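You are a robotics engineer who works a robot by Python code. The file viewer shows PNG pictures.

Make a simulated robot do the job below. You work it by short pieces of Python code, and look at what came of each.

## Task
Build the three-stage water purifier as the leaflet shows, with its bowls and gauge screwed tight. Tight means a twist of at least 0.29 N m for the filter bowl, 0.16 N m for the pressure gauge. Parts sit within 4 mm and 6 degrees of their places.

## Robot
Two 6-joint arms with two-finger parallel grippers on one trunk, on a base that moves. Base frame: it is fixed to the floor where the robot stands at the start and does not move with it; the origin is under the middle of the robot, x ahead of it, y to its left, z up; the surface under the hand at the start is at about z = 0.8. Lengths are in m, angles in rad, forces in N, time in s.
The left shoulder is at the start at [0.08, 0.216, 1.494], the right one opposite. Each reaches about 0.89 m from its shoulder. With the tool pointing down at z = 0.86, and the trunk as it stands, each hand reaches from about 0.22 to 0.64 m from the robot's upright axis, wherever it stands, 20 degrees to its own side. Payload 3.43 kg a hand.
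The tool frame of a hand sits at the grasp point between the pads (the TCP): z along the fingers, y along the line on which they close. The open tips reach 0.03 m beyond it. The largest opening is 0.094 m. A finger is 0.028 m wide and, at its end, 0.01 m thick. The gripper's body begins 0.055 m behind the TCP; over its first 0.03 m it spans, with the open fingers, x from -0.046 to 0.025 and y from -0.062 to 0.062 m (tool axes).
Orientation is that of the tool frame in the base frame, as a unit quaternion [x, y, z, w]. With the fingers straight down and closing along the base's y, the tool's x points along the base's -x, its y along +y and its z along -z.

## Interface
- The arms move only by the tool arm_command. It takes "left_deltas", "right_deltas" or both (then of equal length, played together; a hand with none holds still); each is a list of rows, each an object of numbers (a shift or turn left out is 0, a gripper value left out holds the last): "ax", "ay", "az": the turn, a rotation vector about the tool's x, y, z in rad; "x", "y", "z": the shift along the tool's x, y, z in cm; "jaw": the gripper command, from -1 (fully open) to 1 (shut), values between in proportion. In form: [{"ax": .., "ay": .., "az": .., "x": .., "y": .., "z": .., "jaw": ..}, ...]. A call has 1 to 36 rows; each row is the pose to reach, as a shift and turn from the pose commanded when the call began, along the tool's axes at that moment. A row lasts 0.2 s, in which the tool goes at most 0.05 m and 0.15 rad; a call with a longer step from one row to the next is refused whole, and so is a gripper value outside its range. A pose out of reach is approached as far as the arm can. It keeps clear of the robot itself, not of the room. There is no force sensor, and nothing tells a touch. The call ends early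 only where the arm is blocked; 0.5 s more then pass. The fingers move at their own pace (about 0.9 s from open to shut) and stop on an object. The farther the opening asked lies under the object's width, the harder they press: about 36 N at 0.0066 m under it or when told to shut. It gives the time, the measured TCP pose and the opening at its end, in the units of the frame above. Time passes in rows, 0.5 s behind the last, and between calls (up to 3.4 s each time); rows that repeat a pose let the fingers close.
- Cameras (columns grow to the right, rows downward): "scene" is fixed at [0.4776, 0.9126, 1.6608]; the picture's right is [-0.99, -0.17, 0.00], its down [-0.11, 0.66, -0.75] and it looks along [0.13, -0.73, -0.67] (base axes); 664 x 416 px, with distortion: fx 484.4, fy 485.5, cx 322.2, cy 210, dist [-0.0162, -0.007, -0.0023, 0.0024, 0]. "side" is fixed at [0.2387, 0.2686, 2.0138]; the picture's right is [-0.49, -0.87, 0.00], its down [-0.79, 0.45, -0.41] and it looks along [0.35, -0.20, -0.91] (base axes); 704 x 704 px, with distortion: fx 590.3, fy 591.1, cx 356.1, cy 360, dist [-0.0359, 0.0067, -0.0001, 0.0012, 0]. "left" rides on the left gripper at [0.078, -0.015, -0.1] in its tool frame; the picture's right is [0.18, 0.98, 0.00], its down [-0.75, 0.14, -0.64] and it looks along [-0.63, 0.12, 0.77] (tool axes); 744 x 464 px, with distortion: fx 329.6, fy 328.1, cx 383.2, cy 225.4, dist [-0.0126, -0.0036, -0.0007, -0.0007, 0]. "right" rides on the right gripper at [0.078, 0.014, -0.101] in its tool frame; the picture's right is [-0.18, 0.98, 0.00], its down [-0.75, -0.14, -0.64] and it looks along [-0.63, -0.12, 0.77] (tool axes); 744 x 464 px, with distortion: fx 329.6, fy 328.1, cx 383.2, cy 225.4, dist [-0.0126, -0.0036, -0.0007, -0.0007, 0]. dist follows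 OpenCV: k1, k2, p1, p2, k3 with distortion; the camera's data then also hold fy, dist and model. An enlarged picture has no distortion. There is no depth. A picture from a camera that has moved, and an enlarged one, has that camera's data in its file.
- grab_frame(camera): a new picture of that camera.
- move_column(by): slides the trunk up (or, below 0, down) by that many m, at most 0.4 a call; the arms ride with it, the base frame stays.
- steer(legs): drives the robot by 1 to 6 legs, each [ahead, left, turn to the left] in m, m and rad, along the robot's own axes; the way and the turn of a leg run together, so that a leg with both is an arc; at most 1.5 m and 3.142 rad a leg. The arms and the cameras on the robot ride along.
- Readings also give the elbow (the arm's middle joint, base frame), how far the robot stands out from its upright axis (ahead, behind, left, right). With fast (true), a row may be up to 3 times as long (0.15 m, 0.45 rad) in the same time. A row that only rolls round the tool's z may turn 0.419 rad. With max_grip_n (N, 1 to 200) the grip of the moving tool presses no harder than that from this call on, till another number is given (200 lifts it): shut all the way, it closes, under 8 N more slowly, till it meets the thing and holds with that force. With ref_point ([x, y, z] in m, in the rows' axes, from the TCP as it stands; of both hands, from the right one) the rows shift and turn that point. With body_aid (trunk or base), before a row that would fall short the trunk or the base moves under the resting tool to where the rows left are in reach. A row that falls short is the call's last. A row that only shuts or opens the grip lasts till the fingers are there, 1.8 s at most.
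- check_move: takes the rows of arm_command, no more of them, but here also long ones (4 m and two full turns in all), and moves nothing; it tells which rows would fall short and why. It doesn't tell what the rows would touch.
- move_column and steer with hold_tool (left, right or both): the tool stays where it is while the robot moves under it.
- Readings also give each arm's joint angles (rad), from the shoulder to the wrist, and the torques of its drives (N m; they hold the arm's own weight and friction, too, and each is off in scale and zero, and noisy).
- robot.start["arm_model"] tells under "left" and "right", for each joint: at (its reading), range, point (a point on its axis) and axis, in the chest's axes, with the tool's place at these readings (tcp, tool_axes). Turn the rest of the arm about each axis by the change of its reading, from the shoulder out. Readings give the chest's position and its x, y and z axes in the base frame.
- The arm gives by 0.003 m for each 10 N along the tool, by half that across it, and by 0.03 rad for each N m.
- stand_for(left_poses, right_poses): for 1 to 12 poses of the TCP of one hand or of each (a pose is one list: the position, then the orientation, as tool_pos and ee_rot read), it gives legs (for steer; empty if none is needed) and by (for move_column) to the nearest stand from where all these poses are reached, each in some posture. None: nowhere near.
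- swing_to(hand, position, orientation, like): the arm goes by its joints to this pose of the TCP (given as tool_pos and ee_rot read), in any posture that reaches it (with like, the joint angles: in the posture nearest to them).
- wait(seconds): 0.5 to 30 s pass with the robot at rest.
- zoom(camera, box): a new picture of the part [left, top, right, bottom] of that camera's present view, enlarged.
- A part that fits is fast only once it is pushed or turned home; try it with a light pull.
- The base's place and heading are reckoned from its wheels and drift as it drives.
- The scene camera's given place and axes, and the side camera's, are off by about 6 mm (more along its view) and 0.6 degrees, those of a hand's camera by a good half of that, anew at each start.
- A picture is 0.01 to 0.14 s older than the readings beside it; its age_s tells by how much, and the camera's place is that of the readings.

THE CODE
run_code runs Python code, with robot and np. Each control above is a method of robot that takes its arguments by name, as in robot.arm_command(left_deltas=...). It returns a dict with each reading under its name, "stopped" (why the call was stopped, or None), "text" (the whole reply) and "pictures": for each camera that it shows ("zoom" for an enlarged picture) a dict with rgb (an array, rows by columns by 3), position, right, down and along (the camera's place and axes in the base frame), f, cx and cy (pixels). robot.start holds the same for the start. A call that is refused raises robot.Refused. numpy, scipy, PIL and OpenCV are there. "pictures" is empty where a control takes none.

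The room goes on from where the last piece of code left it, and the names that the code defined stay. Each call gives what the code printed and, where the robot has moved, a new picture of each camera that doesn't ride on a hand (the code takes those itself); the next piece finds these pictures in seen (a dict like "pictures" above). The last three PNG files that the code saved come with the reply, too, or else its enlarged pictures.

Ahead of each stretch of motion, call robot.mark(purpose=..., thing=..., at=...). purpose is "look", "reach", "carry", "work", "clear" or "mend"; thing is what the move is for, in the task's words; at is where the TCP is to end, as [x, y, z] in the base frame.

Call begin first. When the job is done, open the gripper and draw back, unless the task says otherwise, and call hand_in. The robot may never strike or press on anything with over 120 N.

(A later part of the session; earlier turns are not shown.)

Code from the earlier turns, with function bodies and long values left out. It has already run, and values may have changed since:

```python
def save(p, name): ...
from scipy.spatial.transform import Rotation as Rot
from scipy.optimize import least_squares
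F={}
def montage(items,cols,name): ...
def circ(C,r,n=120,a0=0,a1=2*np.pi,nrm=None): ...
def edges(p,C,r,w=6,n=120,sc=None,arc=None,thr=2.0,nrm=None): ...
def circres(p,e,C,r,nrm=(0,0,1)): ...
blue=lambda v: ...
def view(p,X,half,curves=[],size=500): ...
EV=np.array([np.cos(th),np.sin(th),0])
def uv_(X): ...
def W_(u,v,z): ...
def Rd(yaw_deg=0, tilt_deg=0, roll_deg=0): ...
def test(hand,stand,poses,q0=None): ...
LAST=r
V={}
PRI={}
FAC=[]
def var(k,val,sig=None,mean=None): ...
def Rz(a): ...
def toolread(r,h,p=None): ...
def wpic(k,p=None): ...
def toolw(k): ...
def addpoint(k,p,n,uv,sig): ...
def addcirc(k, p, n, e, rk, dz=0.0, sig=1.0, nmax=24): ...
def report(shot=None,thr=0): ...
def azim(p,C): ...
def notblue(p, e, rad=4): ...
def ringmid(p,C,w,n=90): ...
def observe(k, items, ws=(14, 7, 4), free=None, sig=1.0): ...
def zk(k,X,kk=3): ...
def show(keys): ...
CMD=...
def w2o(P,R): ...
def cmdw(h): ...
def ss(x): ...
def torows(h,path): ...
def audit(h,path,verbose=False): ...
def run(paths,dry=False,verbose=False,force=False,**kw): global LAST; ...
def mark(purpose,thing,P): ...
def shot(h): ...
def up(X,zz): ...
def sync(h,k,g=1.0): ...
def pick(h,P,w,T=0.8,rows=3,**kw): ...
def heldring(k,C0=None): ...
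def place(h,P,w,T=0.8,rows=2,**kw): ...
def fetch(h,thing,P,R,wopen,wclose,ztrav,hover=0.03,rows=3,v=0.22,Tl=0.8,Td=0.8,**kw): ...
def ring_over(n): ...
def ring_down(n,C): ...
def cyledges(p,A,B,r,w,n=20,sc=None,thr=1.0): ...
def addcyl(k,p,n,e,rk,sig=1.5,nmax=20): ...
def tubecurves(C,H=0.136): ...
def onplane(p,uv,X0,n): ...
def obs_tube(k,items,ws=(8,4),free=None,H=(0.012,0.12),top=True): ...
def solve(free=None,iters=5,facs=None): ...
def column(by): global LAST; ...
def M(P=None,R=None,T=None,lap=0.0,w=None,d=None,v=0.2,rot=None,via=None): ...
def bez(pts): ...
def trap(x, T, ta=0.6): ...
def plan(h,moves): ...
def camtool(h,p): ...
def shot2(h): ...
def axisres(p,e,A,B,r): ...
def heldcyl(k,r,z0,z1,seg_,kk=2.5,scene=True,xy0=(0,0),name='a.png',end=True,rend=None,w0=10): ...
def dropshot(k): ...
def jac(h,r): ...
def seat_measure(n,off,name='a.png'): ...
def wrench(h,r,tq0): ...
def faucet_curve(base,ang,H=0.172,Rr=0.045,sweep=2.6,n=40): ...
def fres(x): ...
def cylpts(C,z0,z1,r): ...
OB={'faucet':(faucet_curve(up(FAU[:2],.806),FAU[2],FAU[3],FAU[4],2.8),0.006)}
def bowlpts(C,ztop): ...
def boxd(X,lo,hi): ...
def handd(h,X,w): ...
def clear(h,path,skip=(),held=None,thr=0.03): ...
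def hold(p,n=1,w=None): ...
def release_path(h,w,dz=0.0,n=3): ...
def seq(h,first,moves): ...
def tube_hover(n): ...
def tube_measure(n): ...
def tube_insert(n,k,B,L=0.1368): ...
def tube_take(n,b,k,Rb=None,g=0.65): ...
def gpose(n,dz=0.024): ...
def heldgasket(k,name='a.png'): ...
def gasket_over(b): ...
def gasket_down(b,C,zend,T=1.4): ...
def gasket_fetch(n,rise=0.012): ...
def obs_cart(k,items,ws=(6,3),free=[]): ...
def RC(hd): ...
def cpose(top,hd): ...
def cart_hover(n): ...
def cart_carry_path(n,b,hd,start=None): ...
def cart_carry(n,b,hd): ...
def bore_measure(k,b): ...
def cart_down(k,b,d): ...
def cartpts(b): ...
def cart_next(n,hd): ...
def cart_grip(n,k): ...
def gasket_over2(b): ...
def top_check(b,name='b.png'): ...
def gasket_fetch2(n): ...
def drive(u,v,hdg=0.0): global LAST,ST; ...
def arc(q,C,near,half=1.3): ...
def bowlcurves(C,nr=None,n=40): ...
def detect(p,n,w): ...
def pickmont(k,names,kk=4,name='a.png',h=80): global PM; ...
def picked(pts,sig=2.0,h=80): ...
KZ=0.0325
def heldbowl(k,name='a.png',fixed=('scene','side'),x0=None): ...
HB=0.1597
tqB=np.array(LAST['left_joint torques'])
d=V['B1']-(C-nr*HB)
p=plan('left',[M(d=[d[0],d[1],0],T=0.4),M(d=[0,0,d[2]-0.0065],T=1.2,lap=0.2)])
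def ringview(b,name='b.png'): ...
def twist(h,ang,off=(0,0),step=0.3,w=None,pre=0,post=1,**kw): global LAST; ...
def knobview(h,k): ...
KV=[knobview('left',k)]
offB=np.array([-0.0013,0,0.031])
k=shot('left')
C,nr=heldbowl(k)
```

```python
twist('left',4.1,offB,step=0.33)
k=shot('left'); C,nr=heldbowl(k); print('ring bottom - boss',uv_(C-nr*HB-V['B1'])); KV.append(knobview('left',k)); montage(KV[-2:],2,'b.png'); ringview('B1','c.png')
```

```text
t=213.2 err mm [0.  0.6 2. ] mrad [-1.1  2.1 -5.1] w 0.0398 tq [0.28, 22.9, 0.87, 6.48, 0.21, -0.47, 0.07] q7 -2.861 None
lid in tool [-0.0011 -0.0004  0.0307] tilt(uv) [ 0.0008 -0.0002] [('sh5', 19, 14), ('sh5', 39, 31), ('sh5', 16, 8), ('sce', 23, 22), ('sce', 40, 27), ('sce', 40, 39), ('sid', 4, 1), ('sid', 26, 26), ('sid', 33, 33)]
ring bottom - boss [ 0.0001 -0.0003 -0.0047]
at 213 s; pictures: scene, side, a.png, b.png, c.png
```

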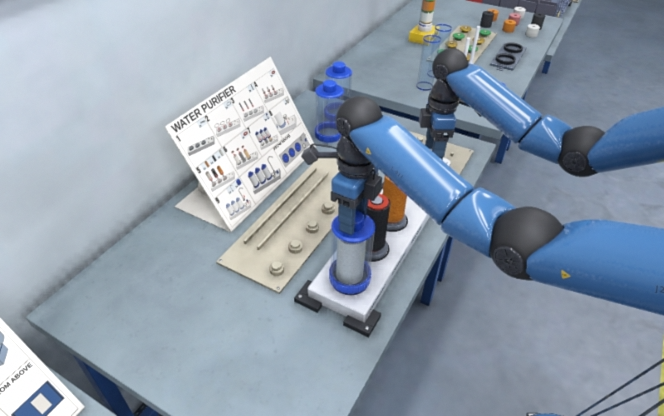

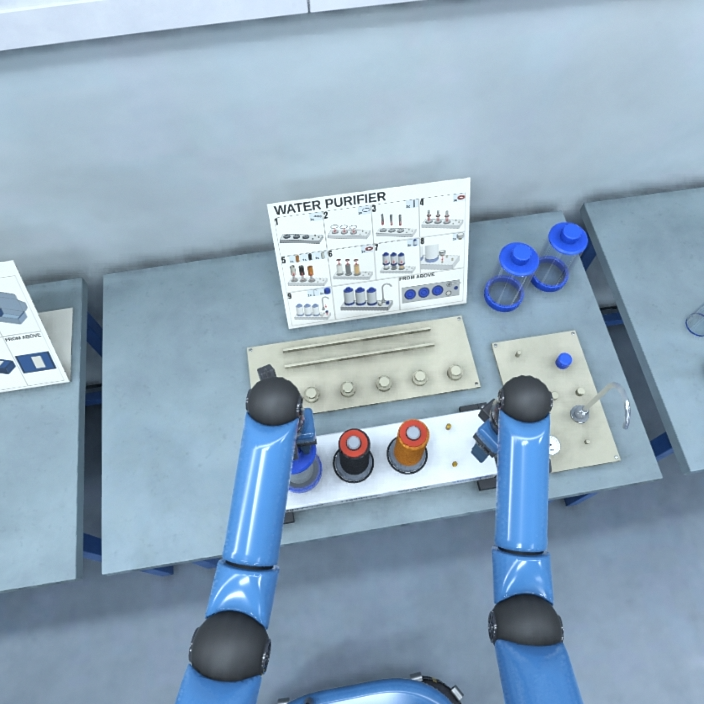

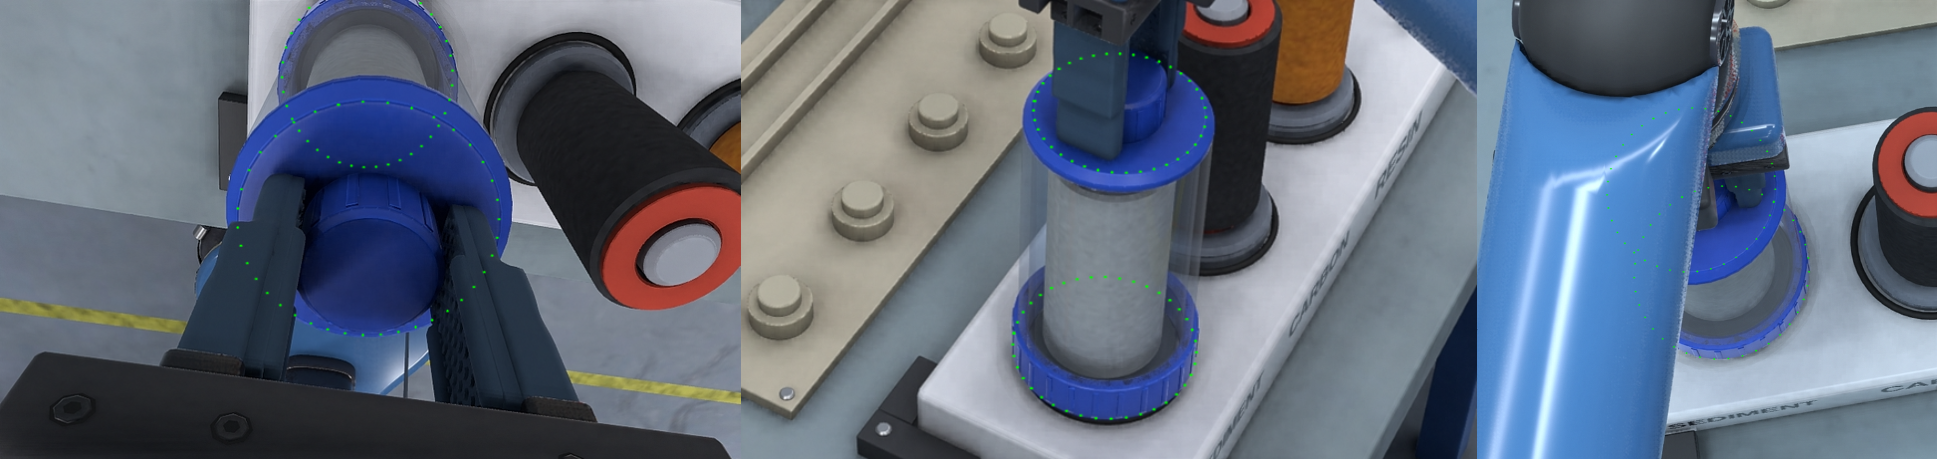

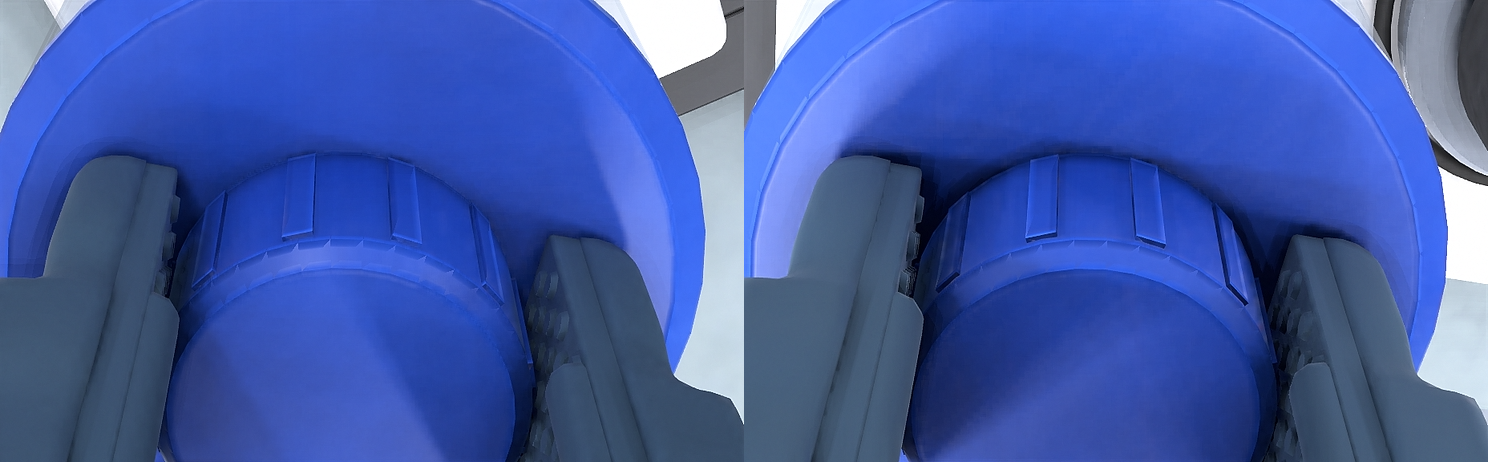

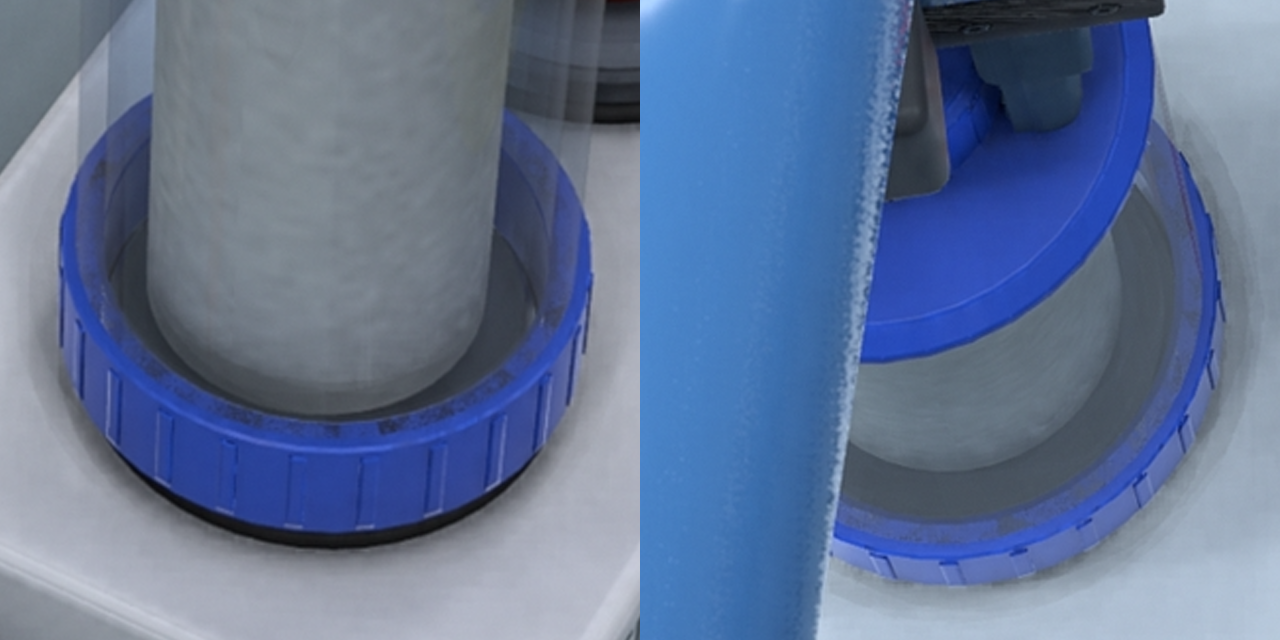

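```python
def bowlz(b,cams=('scene',),z0=None):
    T=V['Tw']; z=(V[b][2]+HB-0.005) if z0 is None else z0
    pics=[wpic(c,zk(c,up(V[b],z-0.16),6)) for c in cams]
    for w in(9,4,2.5):
        E=[(q,edges(q,up(V[b],z+T[5]),T[4],w,60,blue,arc(q,V[b],1,1.0),3)) for q in pics]
        s=least_squares(lambda x:np.concatenate([circres(q,e,up(V[b],x[0]+T[5]),T[4]) for q,e in E if len(e)>1]),[z],loss='cauchy',x_scale=.001); z=s.x[0]
    print('ring bottom vs boss top, mm',round((z-HB-V[b][2])*1000,2),[len(e) for q,e in E],np.median(np.abs(s.fun)).round(2)); return z
def rawrun(h,rows,end,**kw):
    global LAST
    r=robot.arm_command(**{h+'_deltas':rows},**kw); LAST=r; CMD[h]=end
    Pm,Rm=toolread(r,h)
    print(f"t={r['t']} err mm",(uv_(Pm-CMD[h][0])*1000).round(1),'mrad',(Rot.from_matrix(Rm@end[1].T).as_rotvec()*1000).round(1),'w',r[h+'_gripper_width'],'tq',r[h+'_joint torques'],'q7',r[h+'_joint angles'][6],r['stopped'])
    return r
def ramp(ang,step):
    n=max(2,int(np.ceil(abs(ang)/step))+1); a=np.array([ang*(trap(i/n,n*0.2,0.25) if n>3 else i/n) for i in range(1,n+1)])
    assert np.abs(np.diff(np.r_[0,a])).max()<0.417; return a
def rewind(h,Pw,ang,wopen,preload,**kw):
    P,R,w=CMD[h]; po,_=w2o(np.array(Pw),np.eye(3)); d=R.T@(po-P)*100; jo=1-wopen/0.047
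    row=lambda az,jaw,dz=0:dict(x=float(d[0]),y=float(d[1]),z=float(d[2]+dz*100),az=float(az),jaw=float(jaw))
    rows=[row(0,jo)]*3+[row(a,jo) for a in ramp(-ang,0.395)]+[row(-ang,jo),row(-ang,1),row(-ang,1,preload)]
    return rawrun(h,rows,[po+R[:,2]*preload,R@Rz(-ang),0.0],**kw)
zl=bowlz('B1')
rewind('left',up(V['B1'],zl+0.0315)-EV*0.0007,5.7,0.054,0.0025)
tqB2=np.array(LAST['left_joint torques'])
k=shot('left'); KV.append(knobview('left',k)); zl=bowlz('B1')
```

```text
ring bottom vs boss top, mm -5.38 [60] 0.17
t=219.1 err mm [-0.1 -0.6  2.8] mrad [-1.7 -0.1 -0.6] w 0.0389 tq [2.08, 23.0, 0.79, 6.75, -0.3, -0.08, 0.09] q7 2.843 None
ring bottom vs boss top, mm -5.48 [60] 0.17
at 219 s; pictures: scene, side, 556_zoom.png, 559_zoom.png, 560_zoom.png
```

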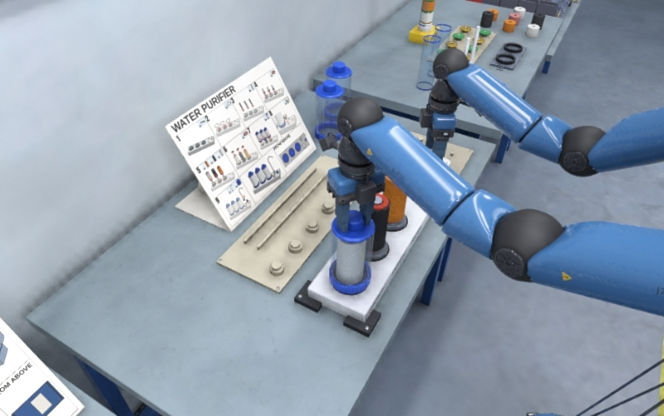

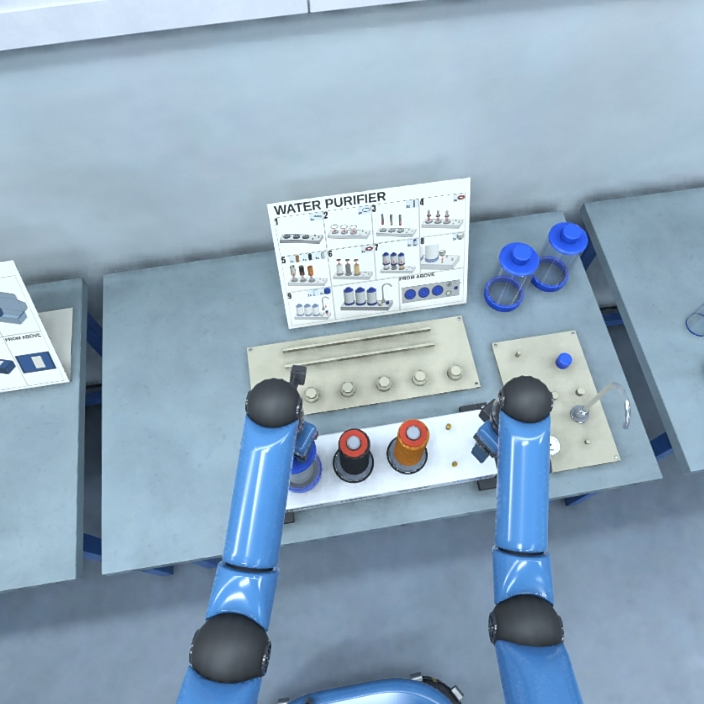

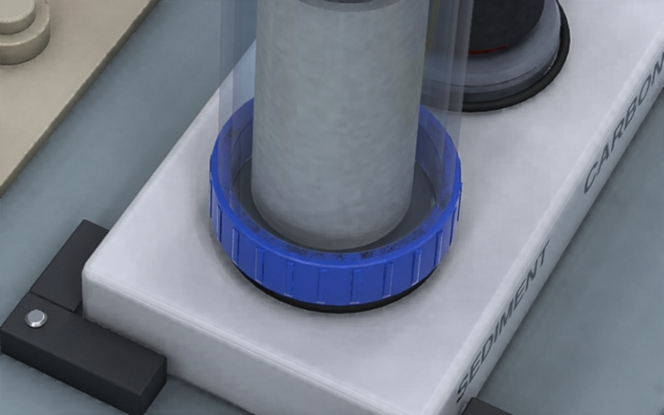

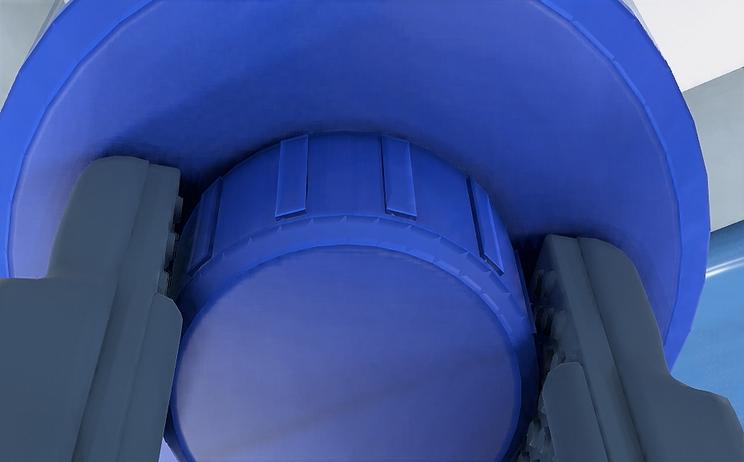

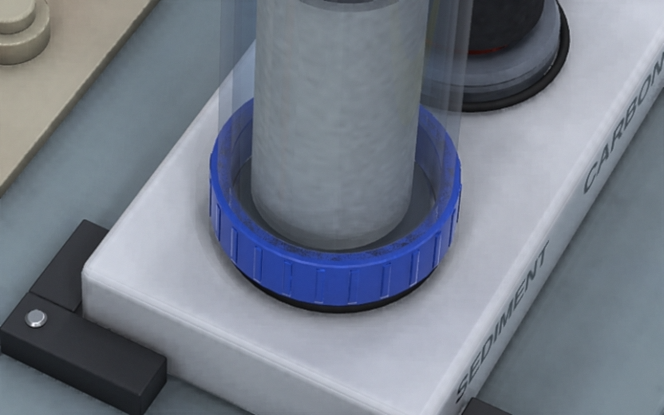

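```python
twist('left',5.7,step=0.35,max_grip_n=10)
k=shot('left'); KV.append(knobview('left',k)); zl=bowlz('B1'); montage(KV[-2:],2,'b.png'); ringview('B1','c.png')
```

```text
t=223.1 err mm [ 0.3  0.  -1.3] mrad [ 1.6  0.1 -5.8] w 0.0391 tq [2.39, 27.48, 0.85, 8.67, -0.41, 0.05, 0.07] q7 -2.861 None
ring bottom vs boss top, mm -9.01 [60] 0.17
at 223 s; pictures: scene, side, b.png, c.png
```

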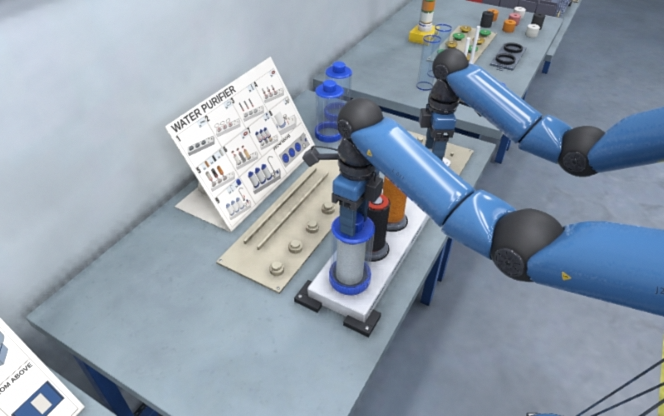

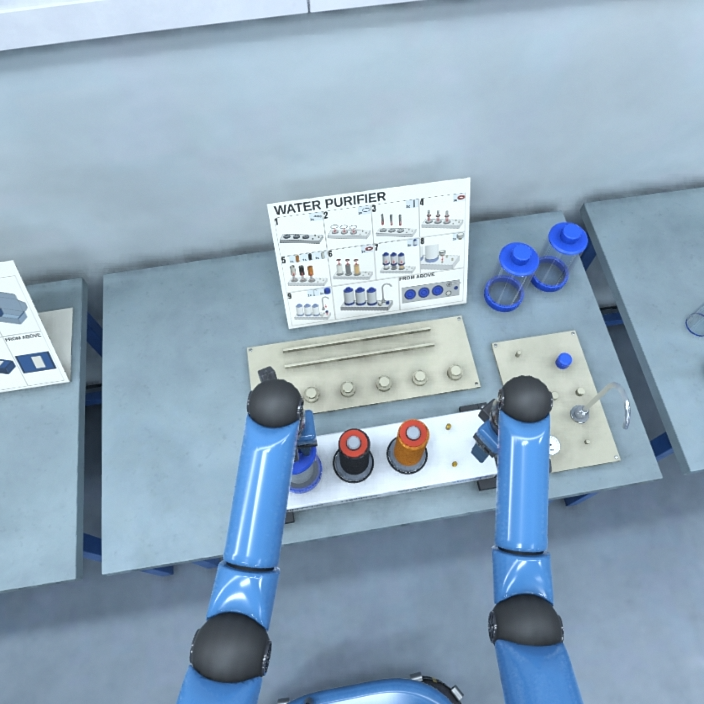

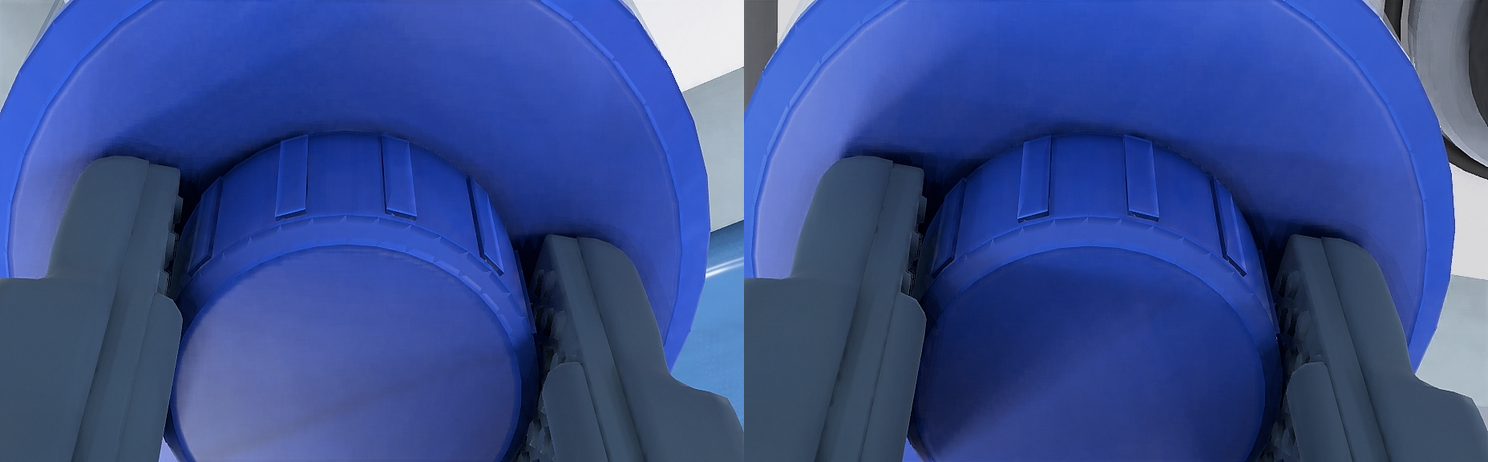

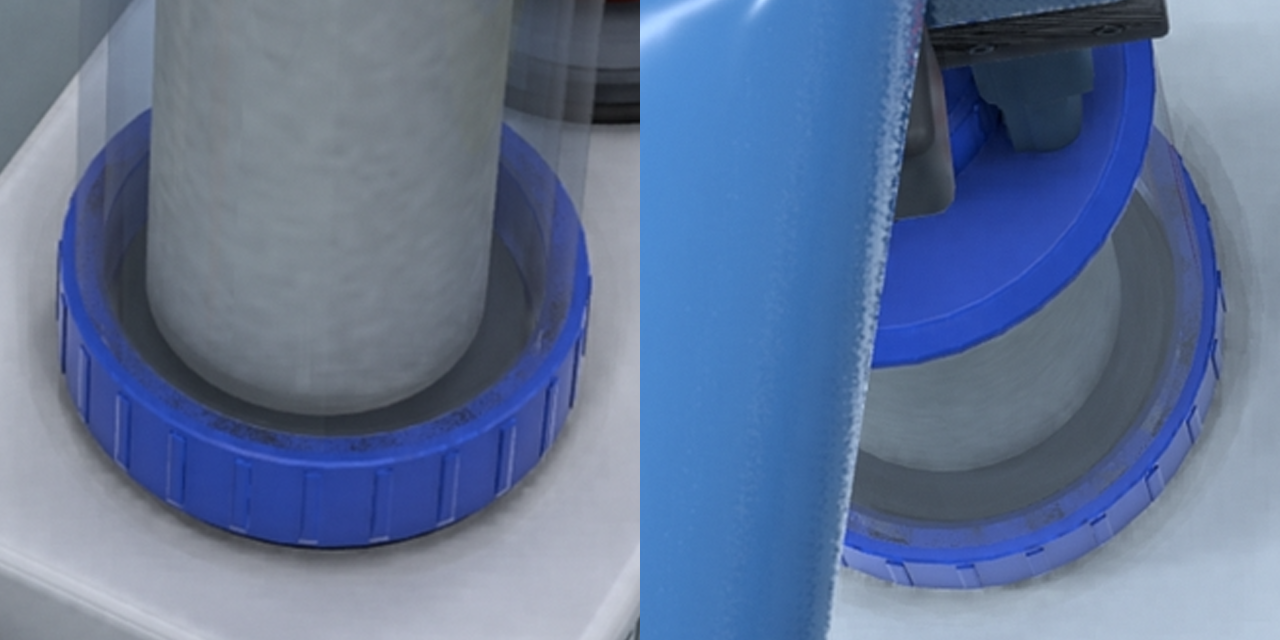

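```python
rewind('left',up(V['B1'],zl+0.0315)-EV*0.0007,2.9,0.054,0.0012,max_grip_n=14)
k=shot('left'); KV.append(knobview('left',k)); zl=bowlz('B1')
twist('left',1.3,step=0.22)
k=shot('left'); KV.append(knobview('left',k)); zl=bowlz('B1'); montage(KV[-2:],2,'b.png')
```

```text
t=227.4 err mm [ 0.7 -0.2  0.6] mrad [ 3.  -3.3 -2.7] w 0.0393 tq [1.73, 23.33, 0.89, 7.02, -0.11, -0.22, 0.13] q7 0.042 None
ring bottom vs boss top, mm -8.98 [60] 0.18
t=229.2 err mm [-0.2 -0.1 -0. ] mrad [-1.6 -3.   4.5] w 0.0393 tq [0.98, 25.9, 1.04, 9.03, -0.01, -0.01, -0.12] q7 -1.251 None
ring bottom vs boss top, mm -9.71 [60] 0.15
at 229 s; pictures: scene, side, b.png
```

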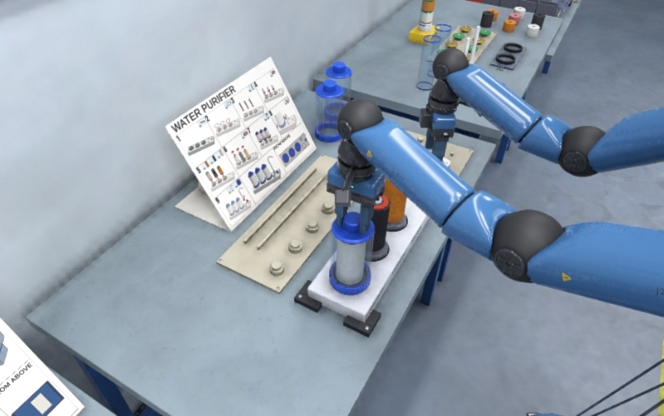

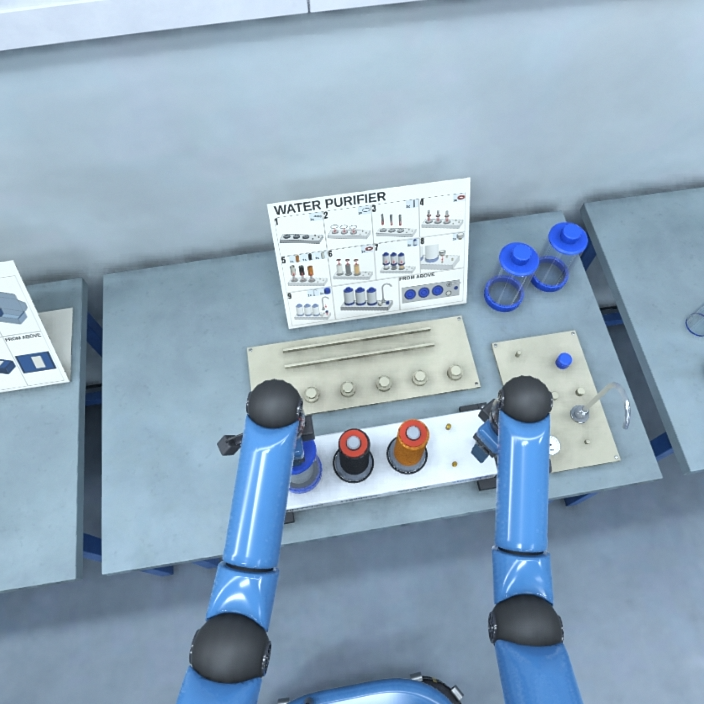

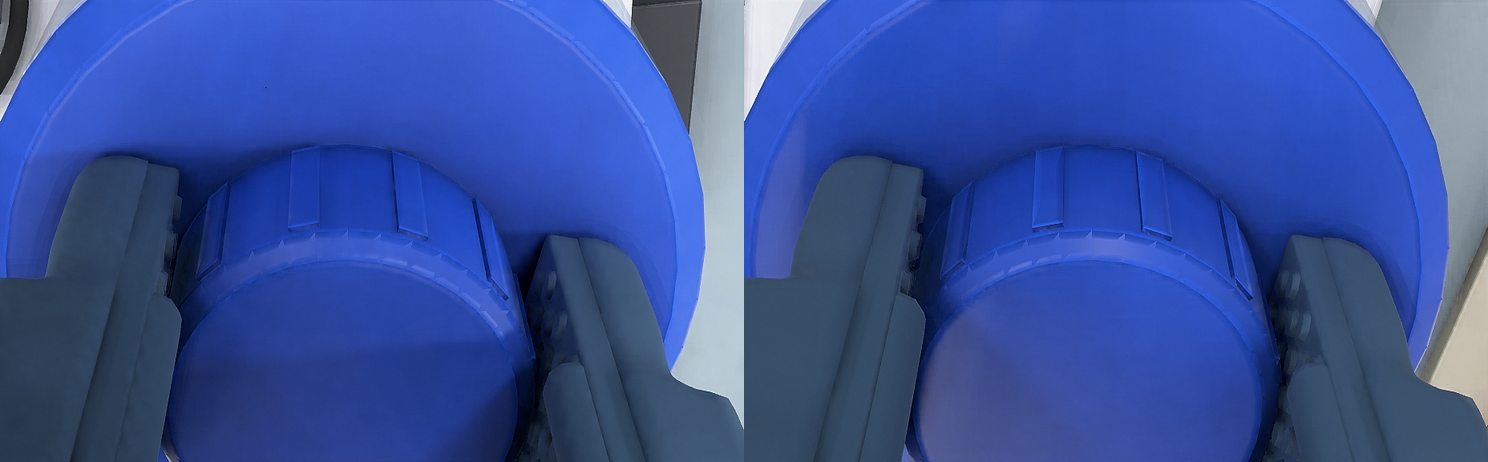

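```python
twist('left',0.2,step=0.12)
k=shot('left'); KV.append(knobview('left',k)); zl=bowlz('B1'); montage(KV[-2:],2,'b.png')
```

```text
t=230.4 err mm [-0.7  0.3  0.1] mrad [-4.1  1.1 11.2] w 0.0395 tq [0.17, 24.51, 0.73, 7.6, 0.09, -0.28, -0.16] q7 -1.449 None
ring bottom vs boss top, mm -9.89 [60] 0.23
at 230 s; pictures: scene, side, b.png
```

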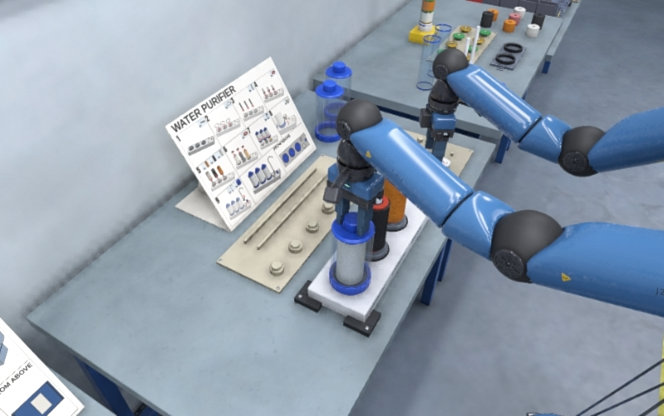

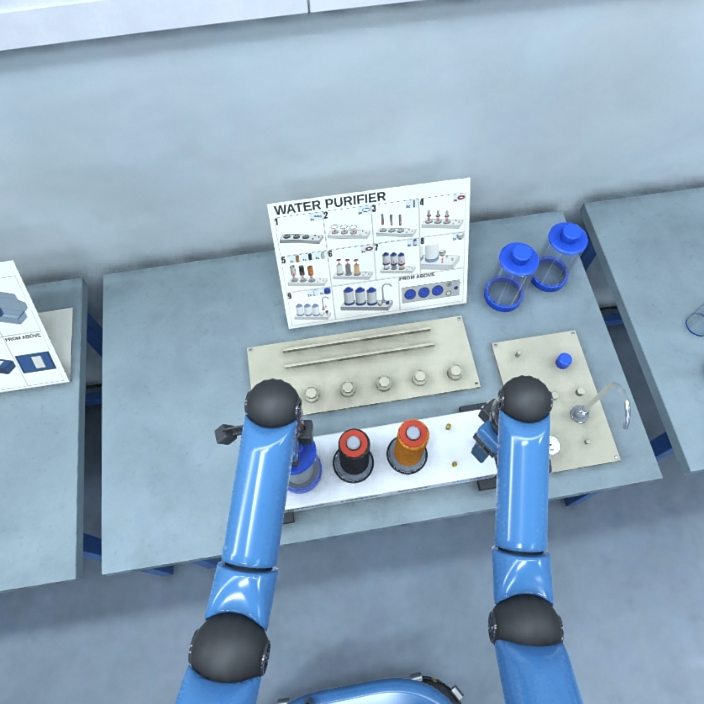

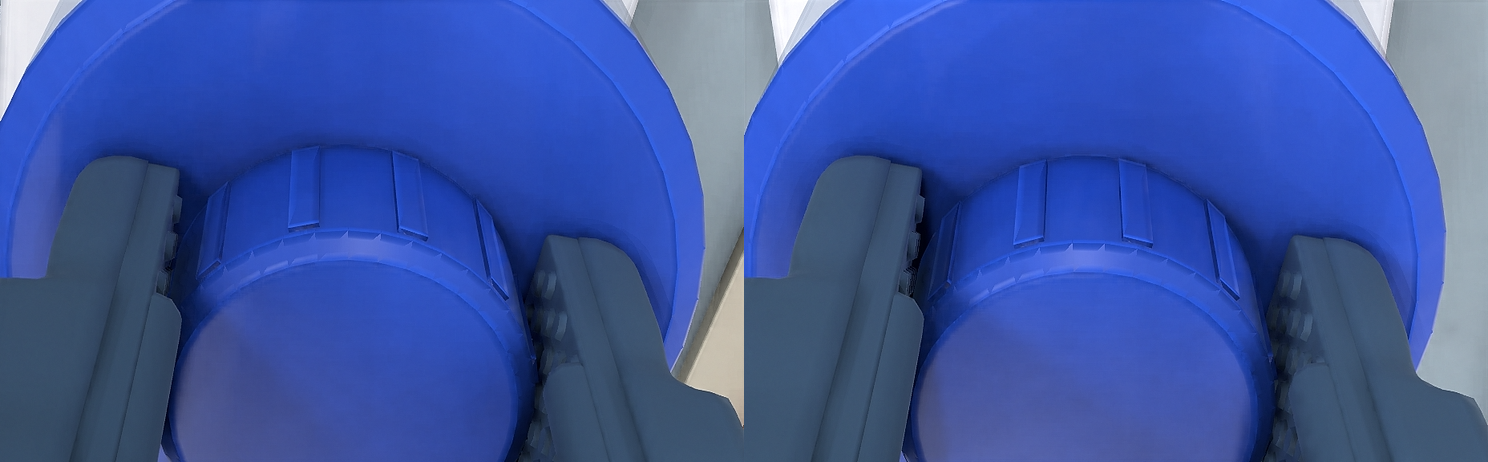

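```python
twist('left',0.15,step=0.08,pre=2,max_grip_n=25)
k=shot('left'); KV.append(knobview('left',k)); zl=bowlz('B1'); montage(KV[-2:],2,'b.png')
```

```text
t=231.8 err mm [-0.9  0.7  0.5] mrad [-4.4 -1.9 14.5] w 0.0394 tq [-0.64, 21.65, 0.9, 6.84, 0.59, -1.0, -0.34] q7 -1.593 None
ring bottom vs boss top, mm -9.91 [60] 0.21
at 232 s; pictures: scene, side, b.png
```

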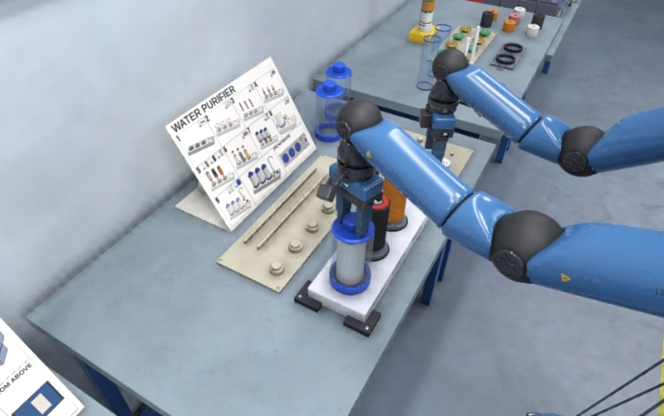

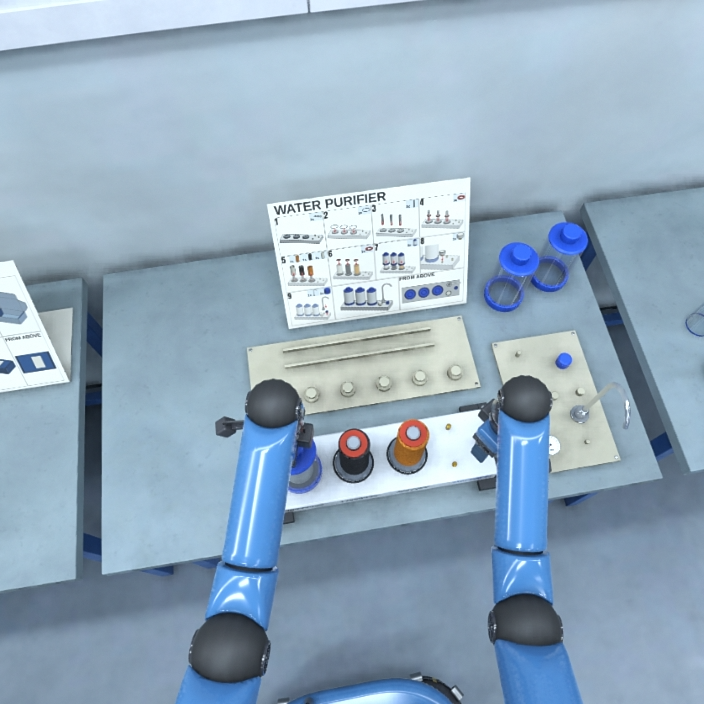

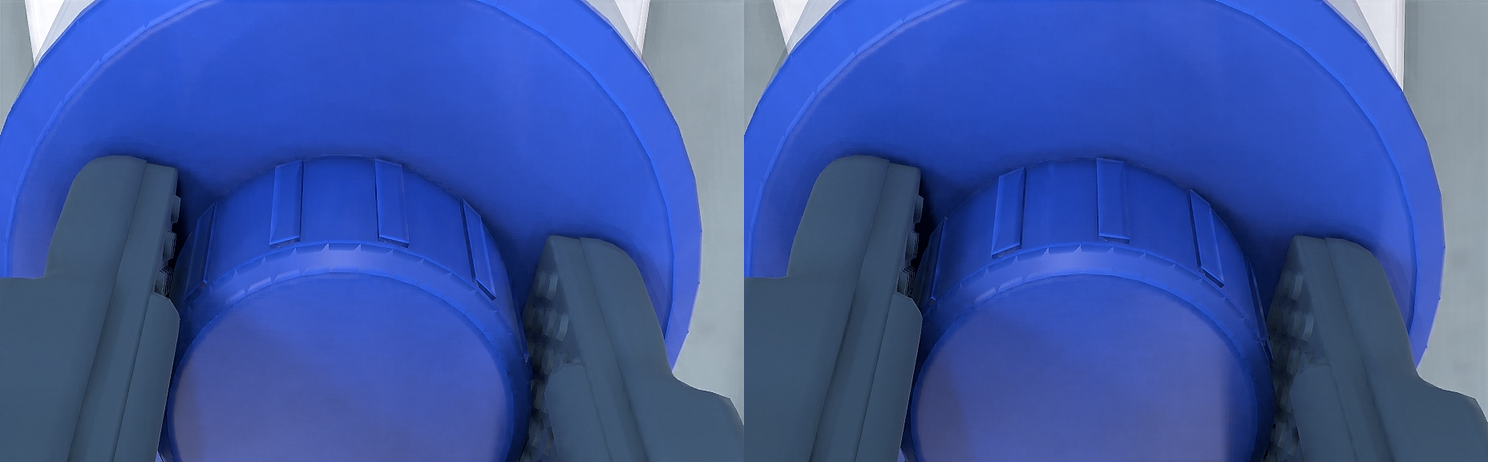

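```python
OB['M1']=bowlpts(V['B1'],1.022)
for n,g in(('WR1',F['bR1']),('WR2',F['bR2'])):
    var(n,up(g,0.9596),0.05); PRI[n]=(up(g,0.9596),np.array([.05,.05,.0005]))
    ps=[('side',zk('side',up(g,.88),6)),('scene',zk('scene',up(g,.88),6))]; n0=len(FAC)
    for w in(12,6,3):
        del FAC[n0:]
        for c,p in ps: observe(c,[(n,p)],(w,),free=[])
        solve([n])
    print(n,uv_(V[n])); OB['bR'+n[2]]=bowlpts(V[n],.979)
    montage([view(wpic(c,p),up(V[n],.89),.11,[circ(V[n],.038,40),circ(V[n]-[0,0,.1592],.045,40)],500)['im'] for c,p in ps],2,n+'.png')
P1=(0.104,-0.007,20)
qr=[0.1,1,0,0.9,0,-1.8,-2.8]
for zc in(1.30,1.364): test('right',P1+(zc,),[('WR1',V['WR1']+[0,0,KZ],Rd(176)),('WR1',up(V['WR1'],1.08+zc-1.364),Rd(176)),('WR2',V['WR2']+[0,0,KZ],Rd(166))],qr)
test('right',P1+(1.503,),[('B2',up(V['B2'],1.197),Rd(226))],qr)
Pc=cmdw('left')[0]; PL=W_(-0.81,0.025,0.88)
pl=seq('left',release_path('left',0.06,0.0005,3),[M(d=[0,0,.035],T=0.6),M(PL,lap=0.2,v=0.22,via=[Pc+W_(-0.17,0.0,0.035),W_(-0.72,0.2,0.9)])])
PR=W_(-0.088,0.461,1.08)
pr=plan('right',[M(PR,Rd(156),via=[W_(-0.06,0.45,1.0)])])
clear('left',pl,thr=.05); clear('right',pr,thr=.06)
run({'left':pl,'right':pr},dry=True)
```

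```text
WR1 [0.1301 0.7709 0.9592]
WR2 [0.2514 0.805  0.9594]
WR1        err 0.000 margin 0.16 (j7) q [ 0.12  1.04  0.    0.8   0.   -1.84 -2.84] elbow [0.203 0.464 1.148]
WR1        err 0.000 margin 0.11 (j6) q [ 0.12  1.06  0.    0.84  0.   -1.9  -2.84] elbow [0.202 0.467 1.155]
WR2        err 0.000 margin 0.15 (j7) q [ 0.31  1.14  0.    0.59 -0.   -1.73 -2.86] elbow [0.265 0.486 1.182]
WR1        err 0.000 margin 0.16 (j7) q [ 0.12  1.01  0.    0.65  0.   -1.66 -2.84] elbow [0.204 0.46  1.204]
WR1        err 0.000 margin 0.11 (j6) q [ 0.12  1.06  0.    0.84  0.   -1.9  -2.84] elbow [0.202 0.467 1.219]
WR2        err 0.001 margin 0.02 (j4) q [ 0.31  1.21  0.    0.24 -0.   -1.45 -2.86] elbow [0.265 0.494 1.272]
B2         err 0.000 margin 0.10 (j6) q [-0.76  0.98  0.    0.93  0.   -1.91 -2.83] elbow [-0.009  0.285  1.332]
clear left M1/tip 3mm@1; M1/finger 9mm@1
clear right 
left: 23 rows, step 0.042 m 0.000 rad, margin -0.12 j6 row 13, ikerr 0.0000, qend [ 0.8  -0.12  0.    2.08  0.   -1.96 -2.71]
right: 23 rows, step 0.008 m 0.129 rad, margin 0.09 j6 row 1, ikerr 0.0000, qend [ 0.12  1.08  0.    0.8  -0.   -1.88 -2.84]
CHECK left hand would fall short: row 9, 10, 11, 12, 13, 14, 15, 16, 17, 18, 19, 20, 21, 22, 23 (row 9: joint 5 at its end (1 is at the shoulder); short by 0.022 m and 0.0 rad; another posture of the arm reaches the last pose; with body_aid the robot looks for a place from which the rows are in reach)
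at 232 s; pictures: scene, side, WR1.png, WR2.png
```

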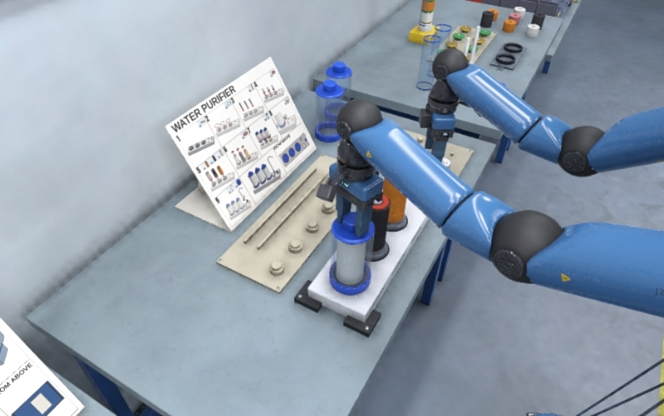

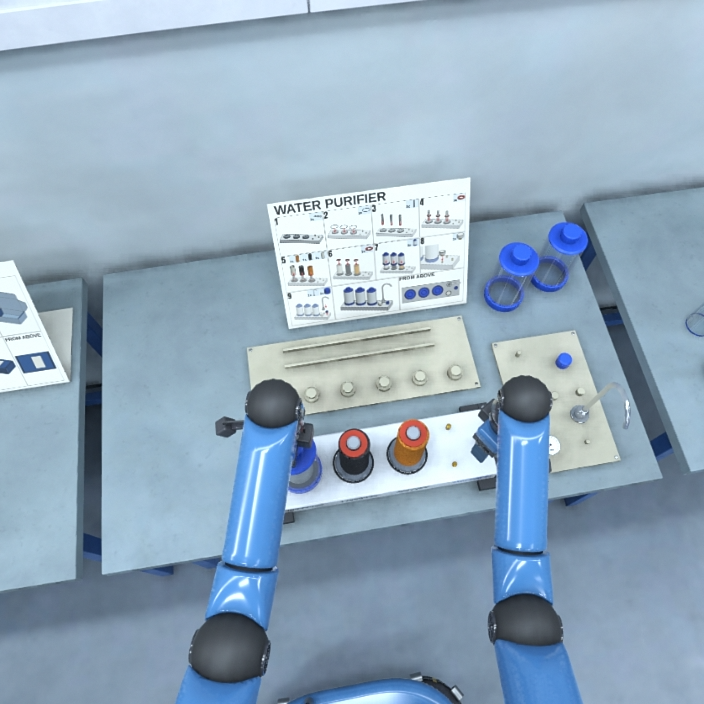

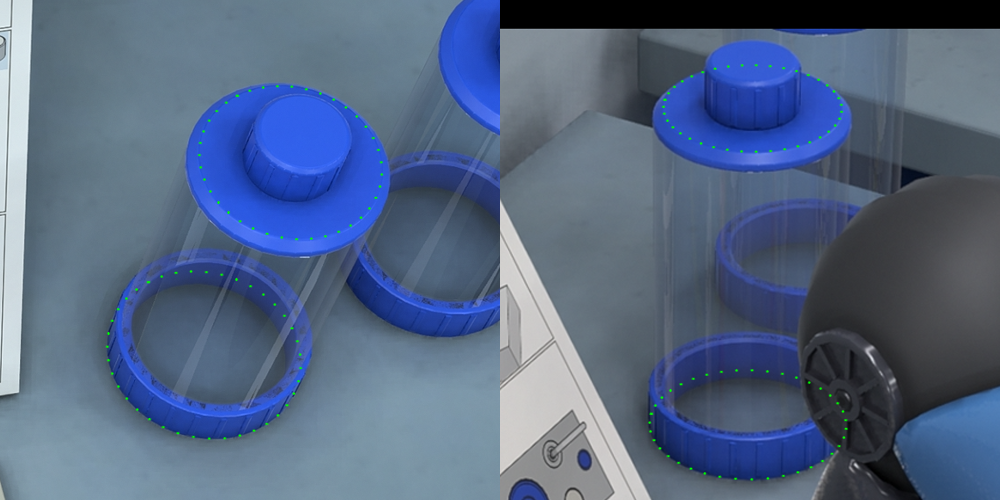

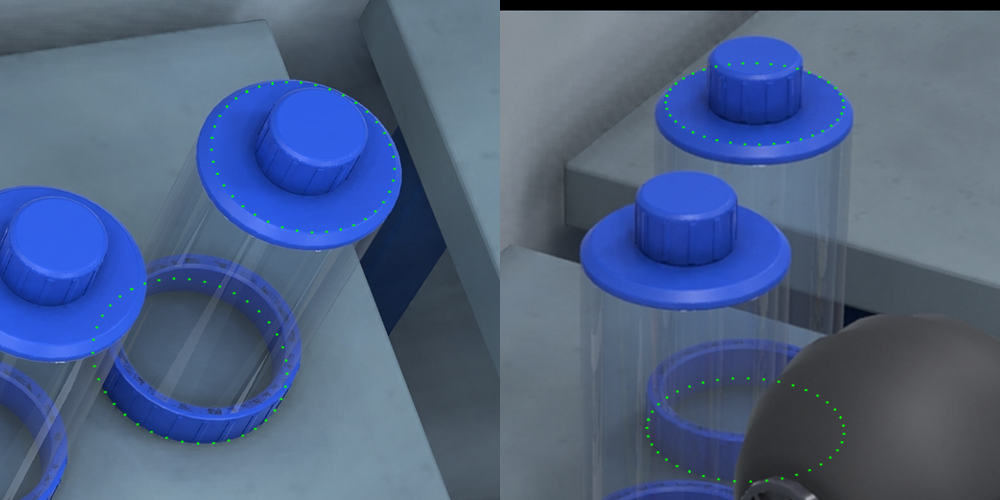

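```python
print(LAST.keys())
print(OB.keys())
for h in ['left','right']:
    P,R,w=cmdw(h) if len(cmdw(h))==3 else (*cmdw(h),None)
    print(h,uv_(P),w)
```

```text
dict_keys(['stopped', 'text', 't', 'left_tool_pos', 'left_ee_rot', 'left_gripper_width', 'left_joint angles', 'left_joint torques', 'left_elbow', 'right_tool_pos', 'right_ee_rot', 'right_gripper_width', 'right_joint angles', 'right_joint torques', 'right_elbow', "left joints allow a turn about the tool's z of", 'trunk travel left (down, up)', 'robot x, y, heading', 'stands out', 'chest position', 'chest axes', 'pictures'])
dict_keys(['faucet', 'M1', 'bR1', 'bR2', 'leaflet', 'manifold', 'M2', 'M3'])
left [-0.3982  0.423   1.0339] None
right [-0.0341  0.3841  0.9898] None
at 232 s; pictures: none, as the robot has not moved
```

```python
p1=robot.grab_frame(camera='scene')['pictures']['scene'];p2=robot.grab_frame(camera='side')['pictures']['side']
save(p1,'a.png');save(p2,'b.png')
```

```text
at 232 s; pictures: a.png, b.png
```

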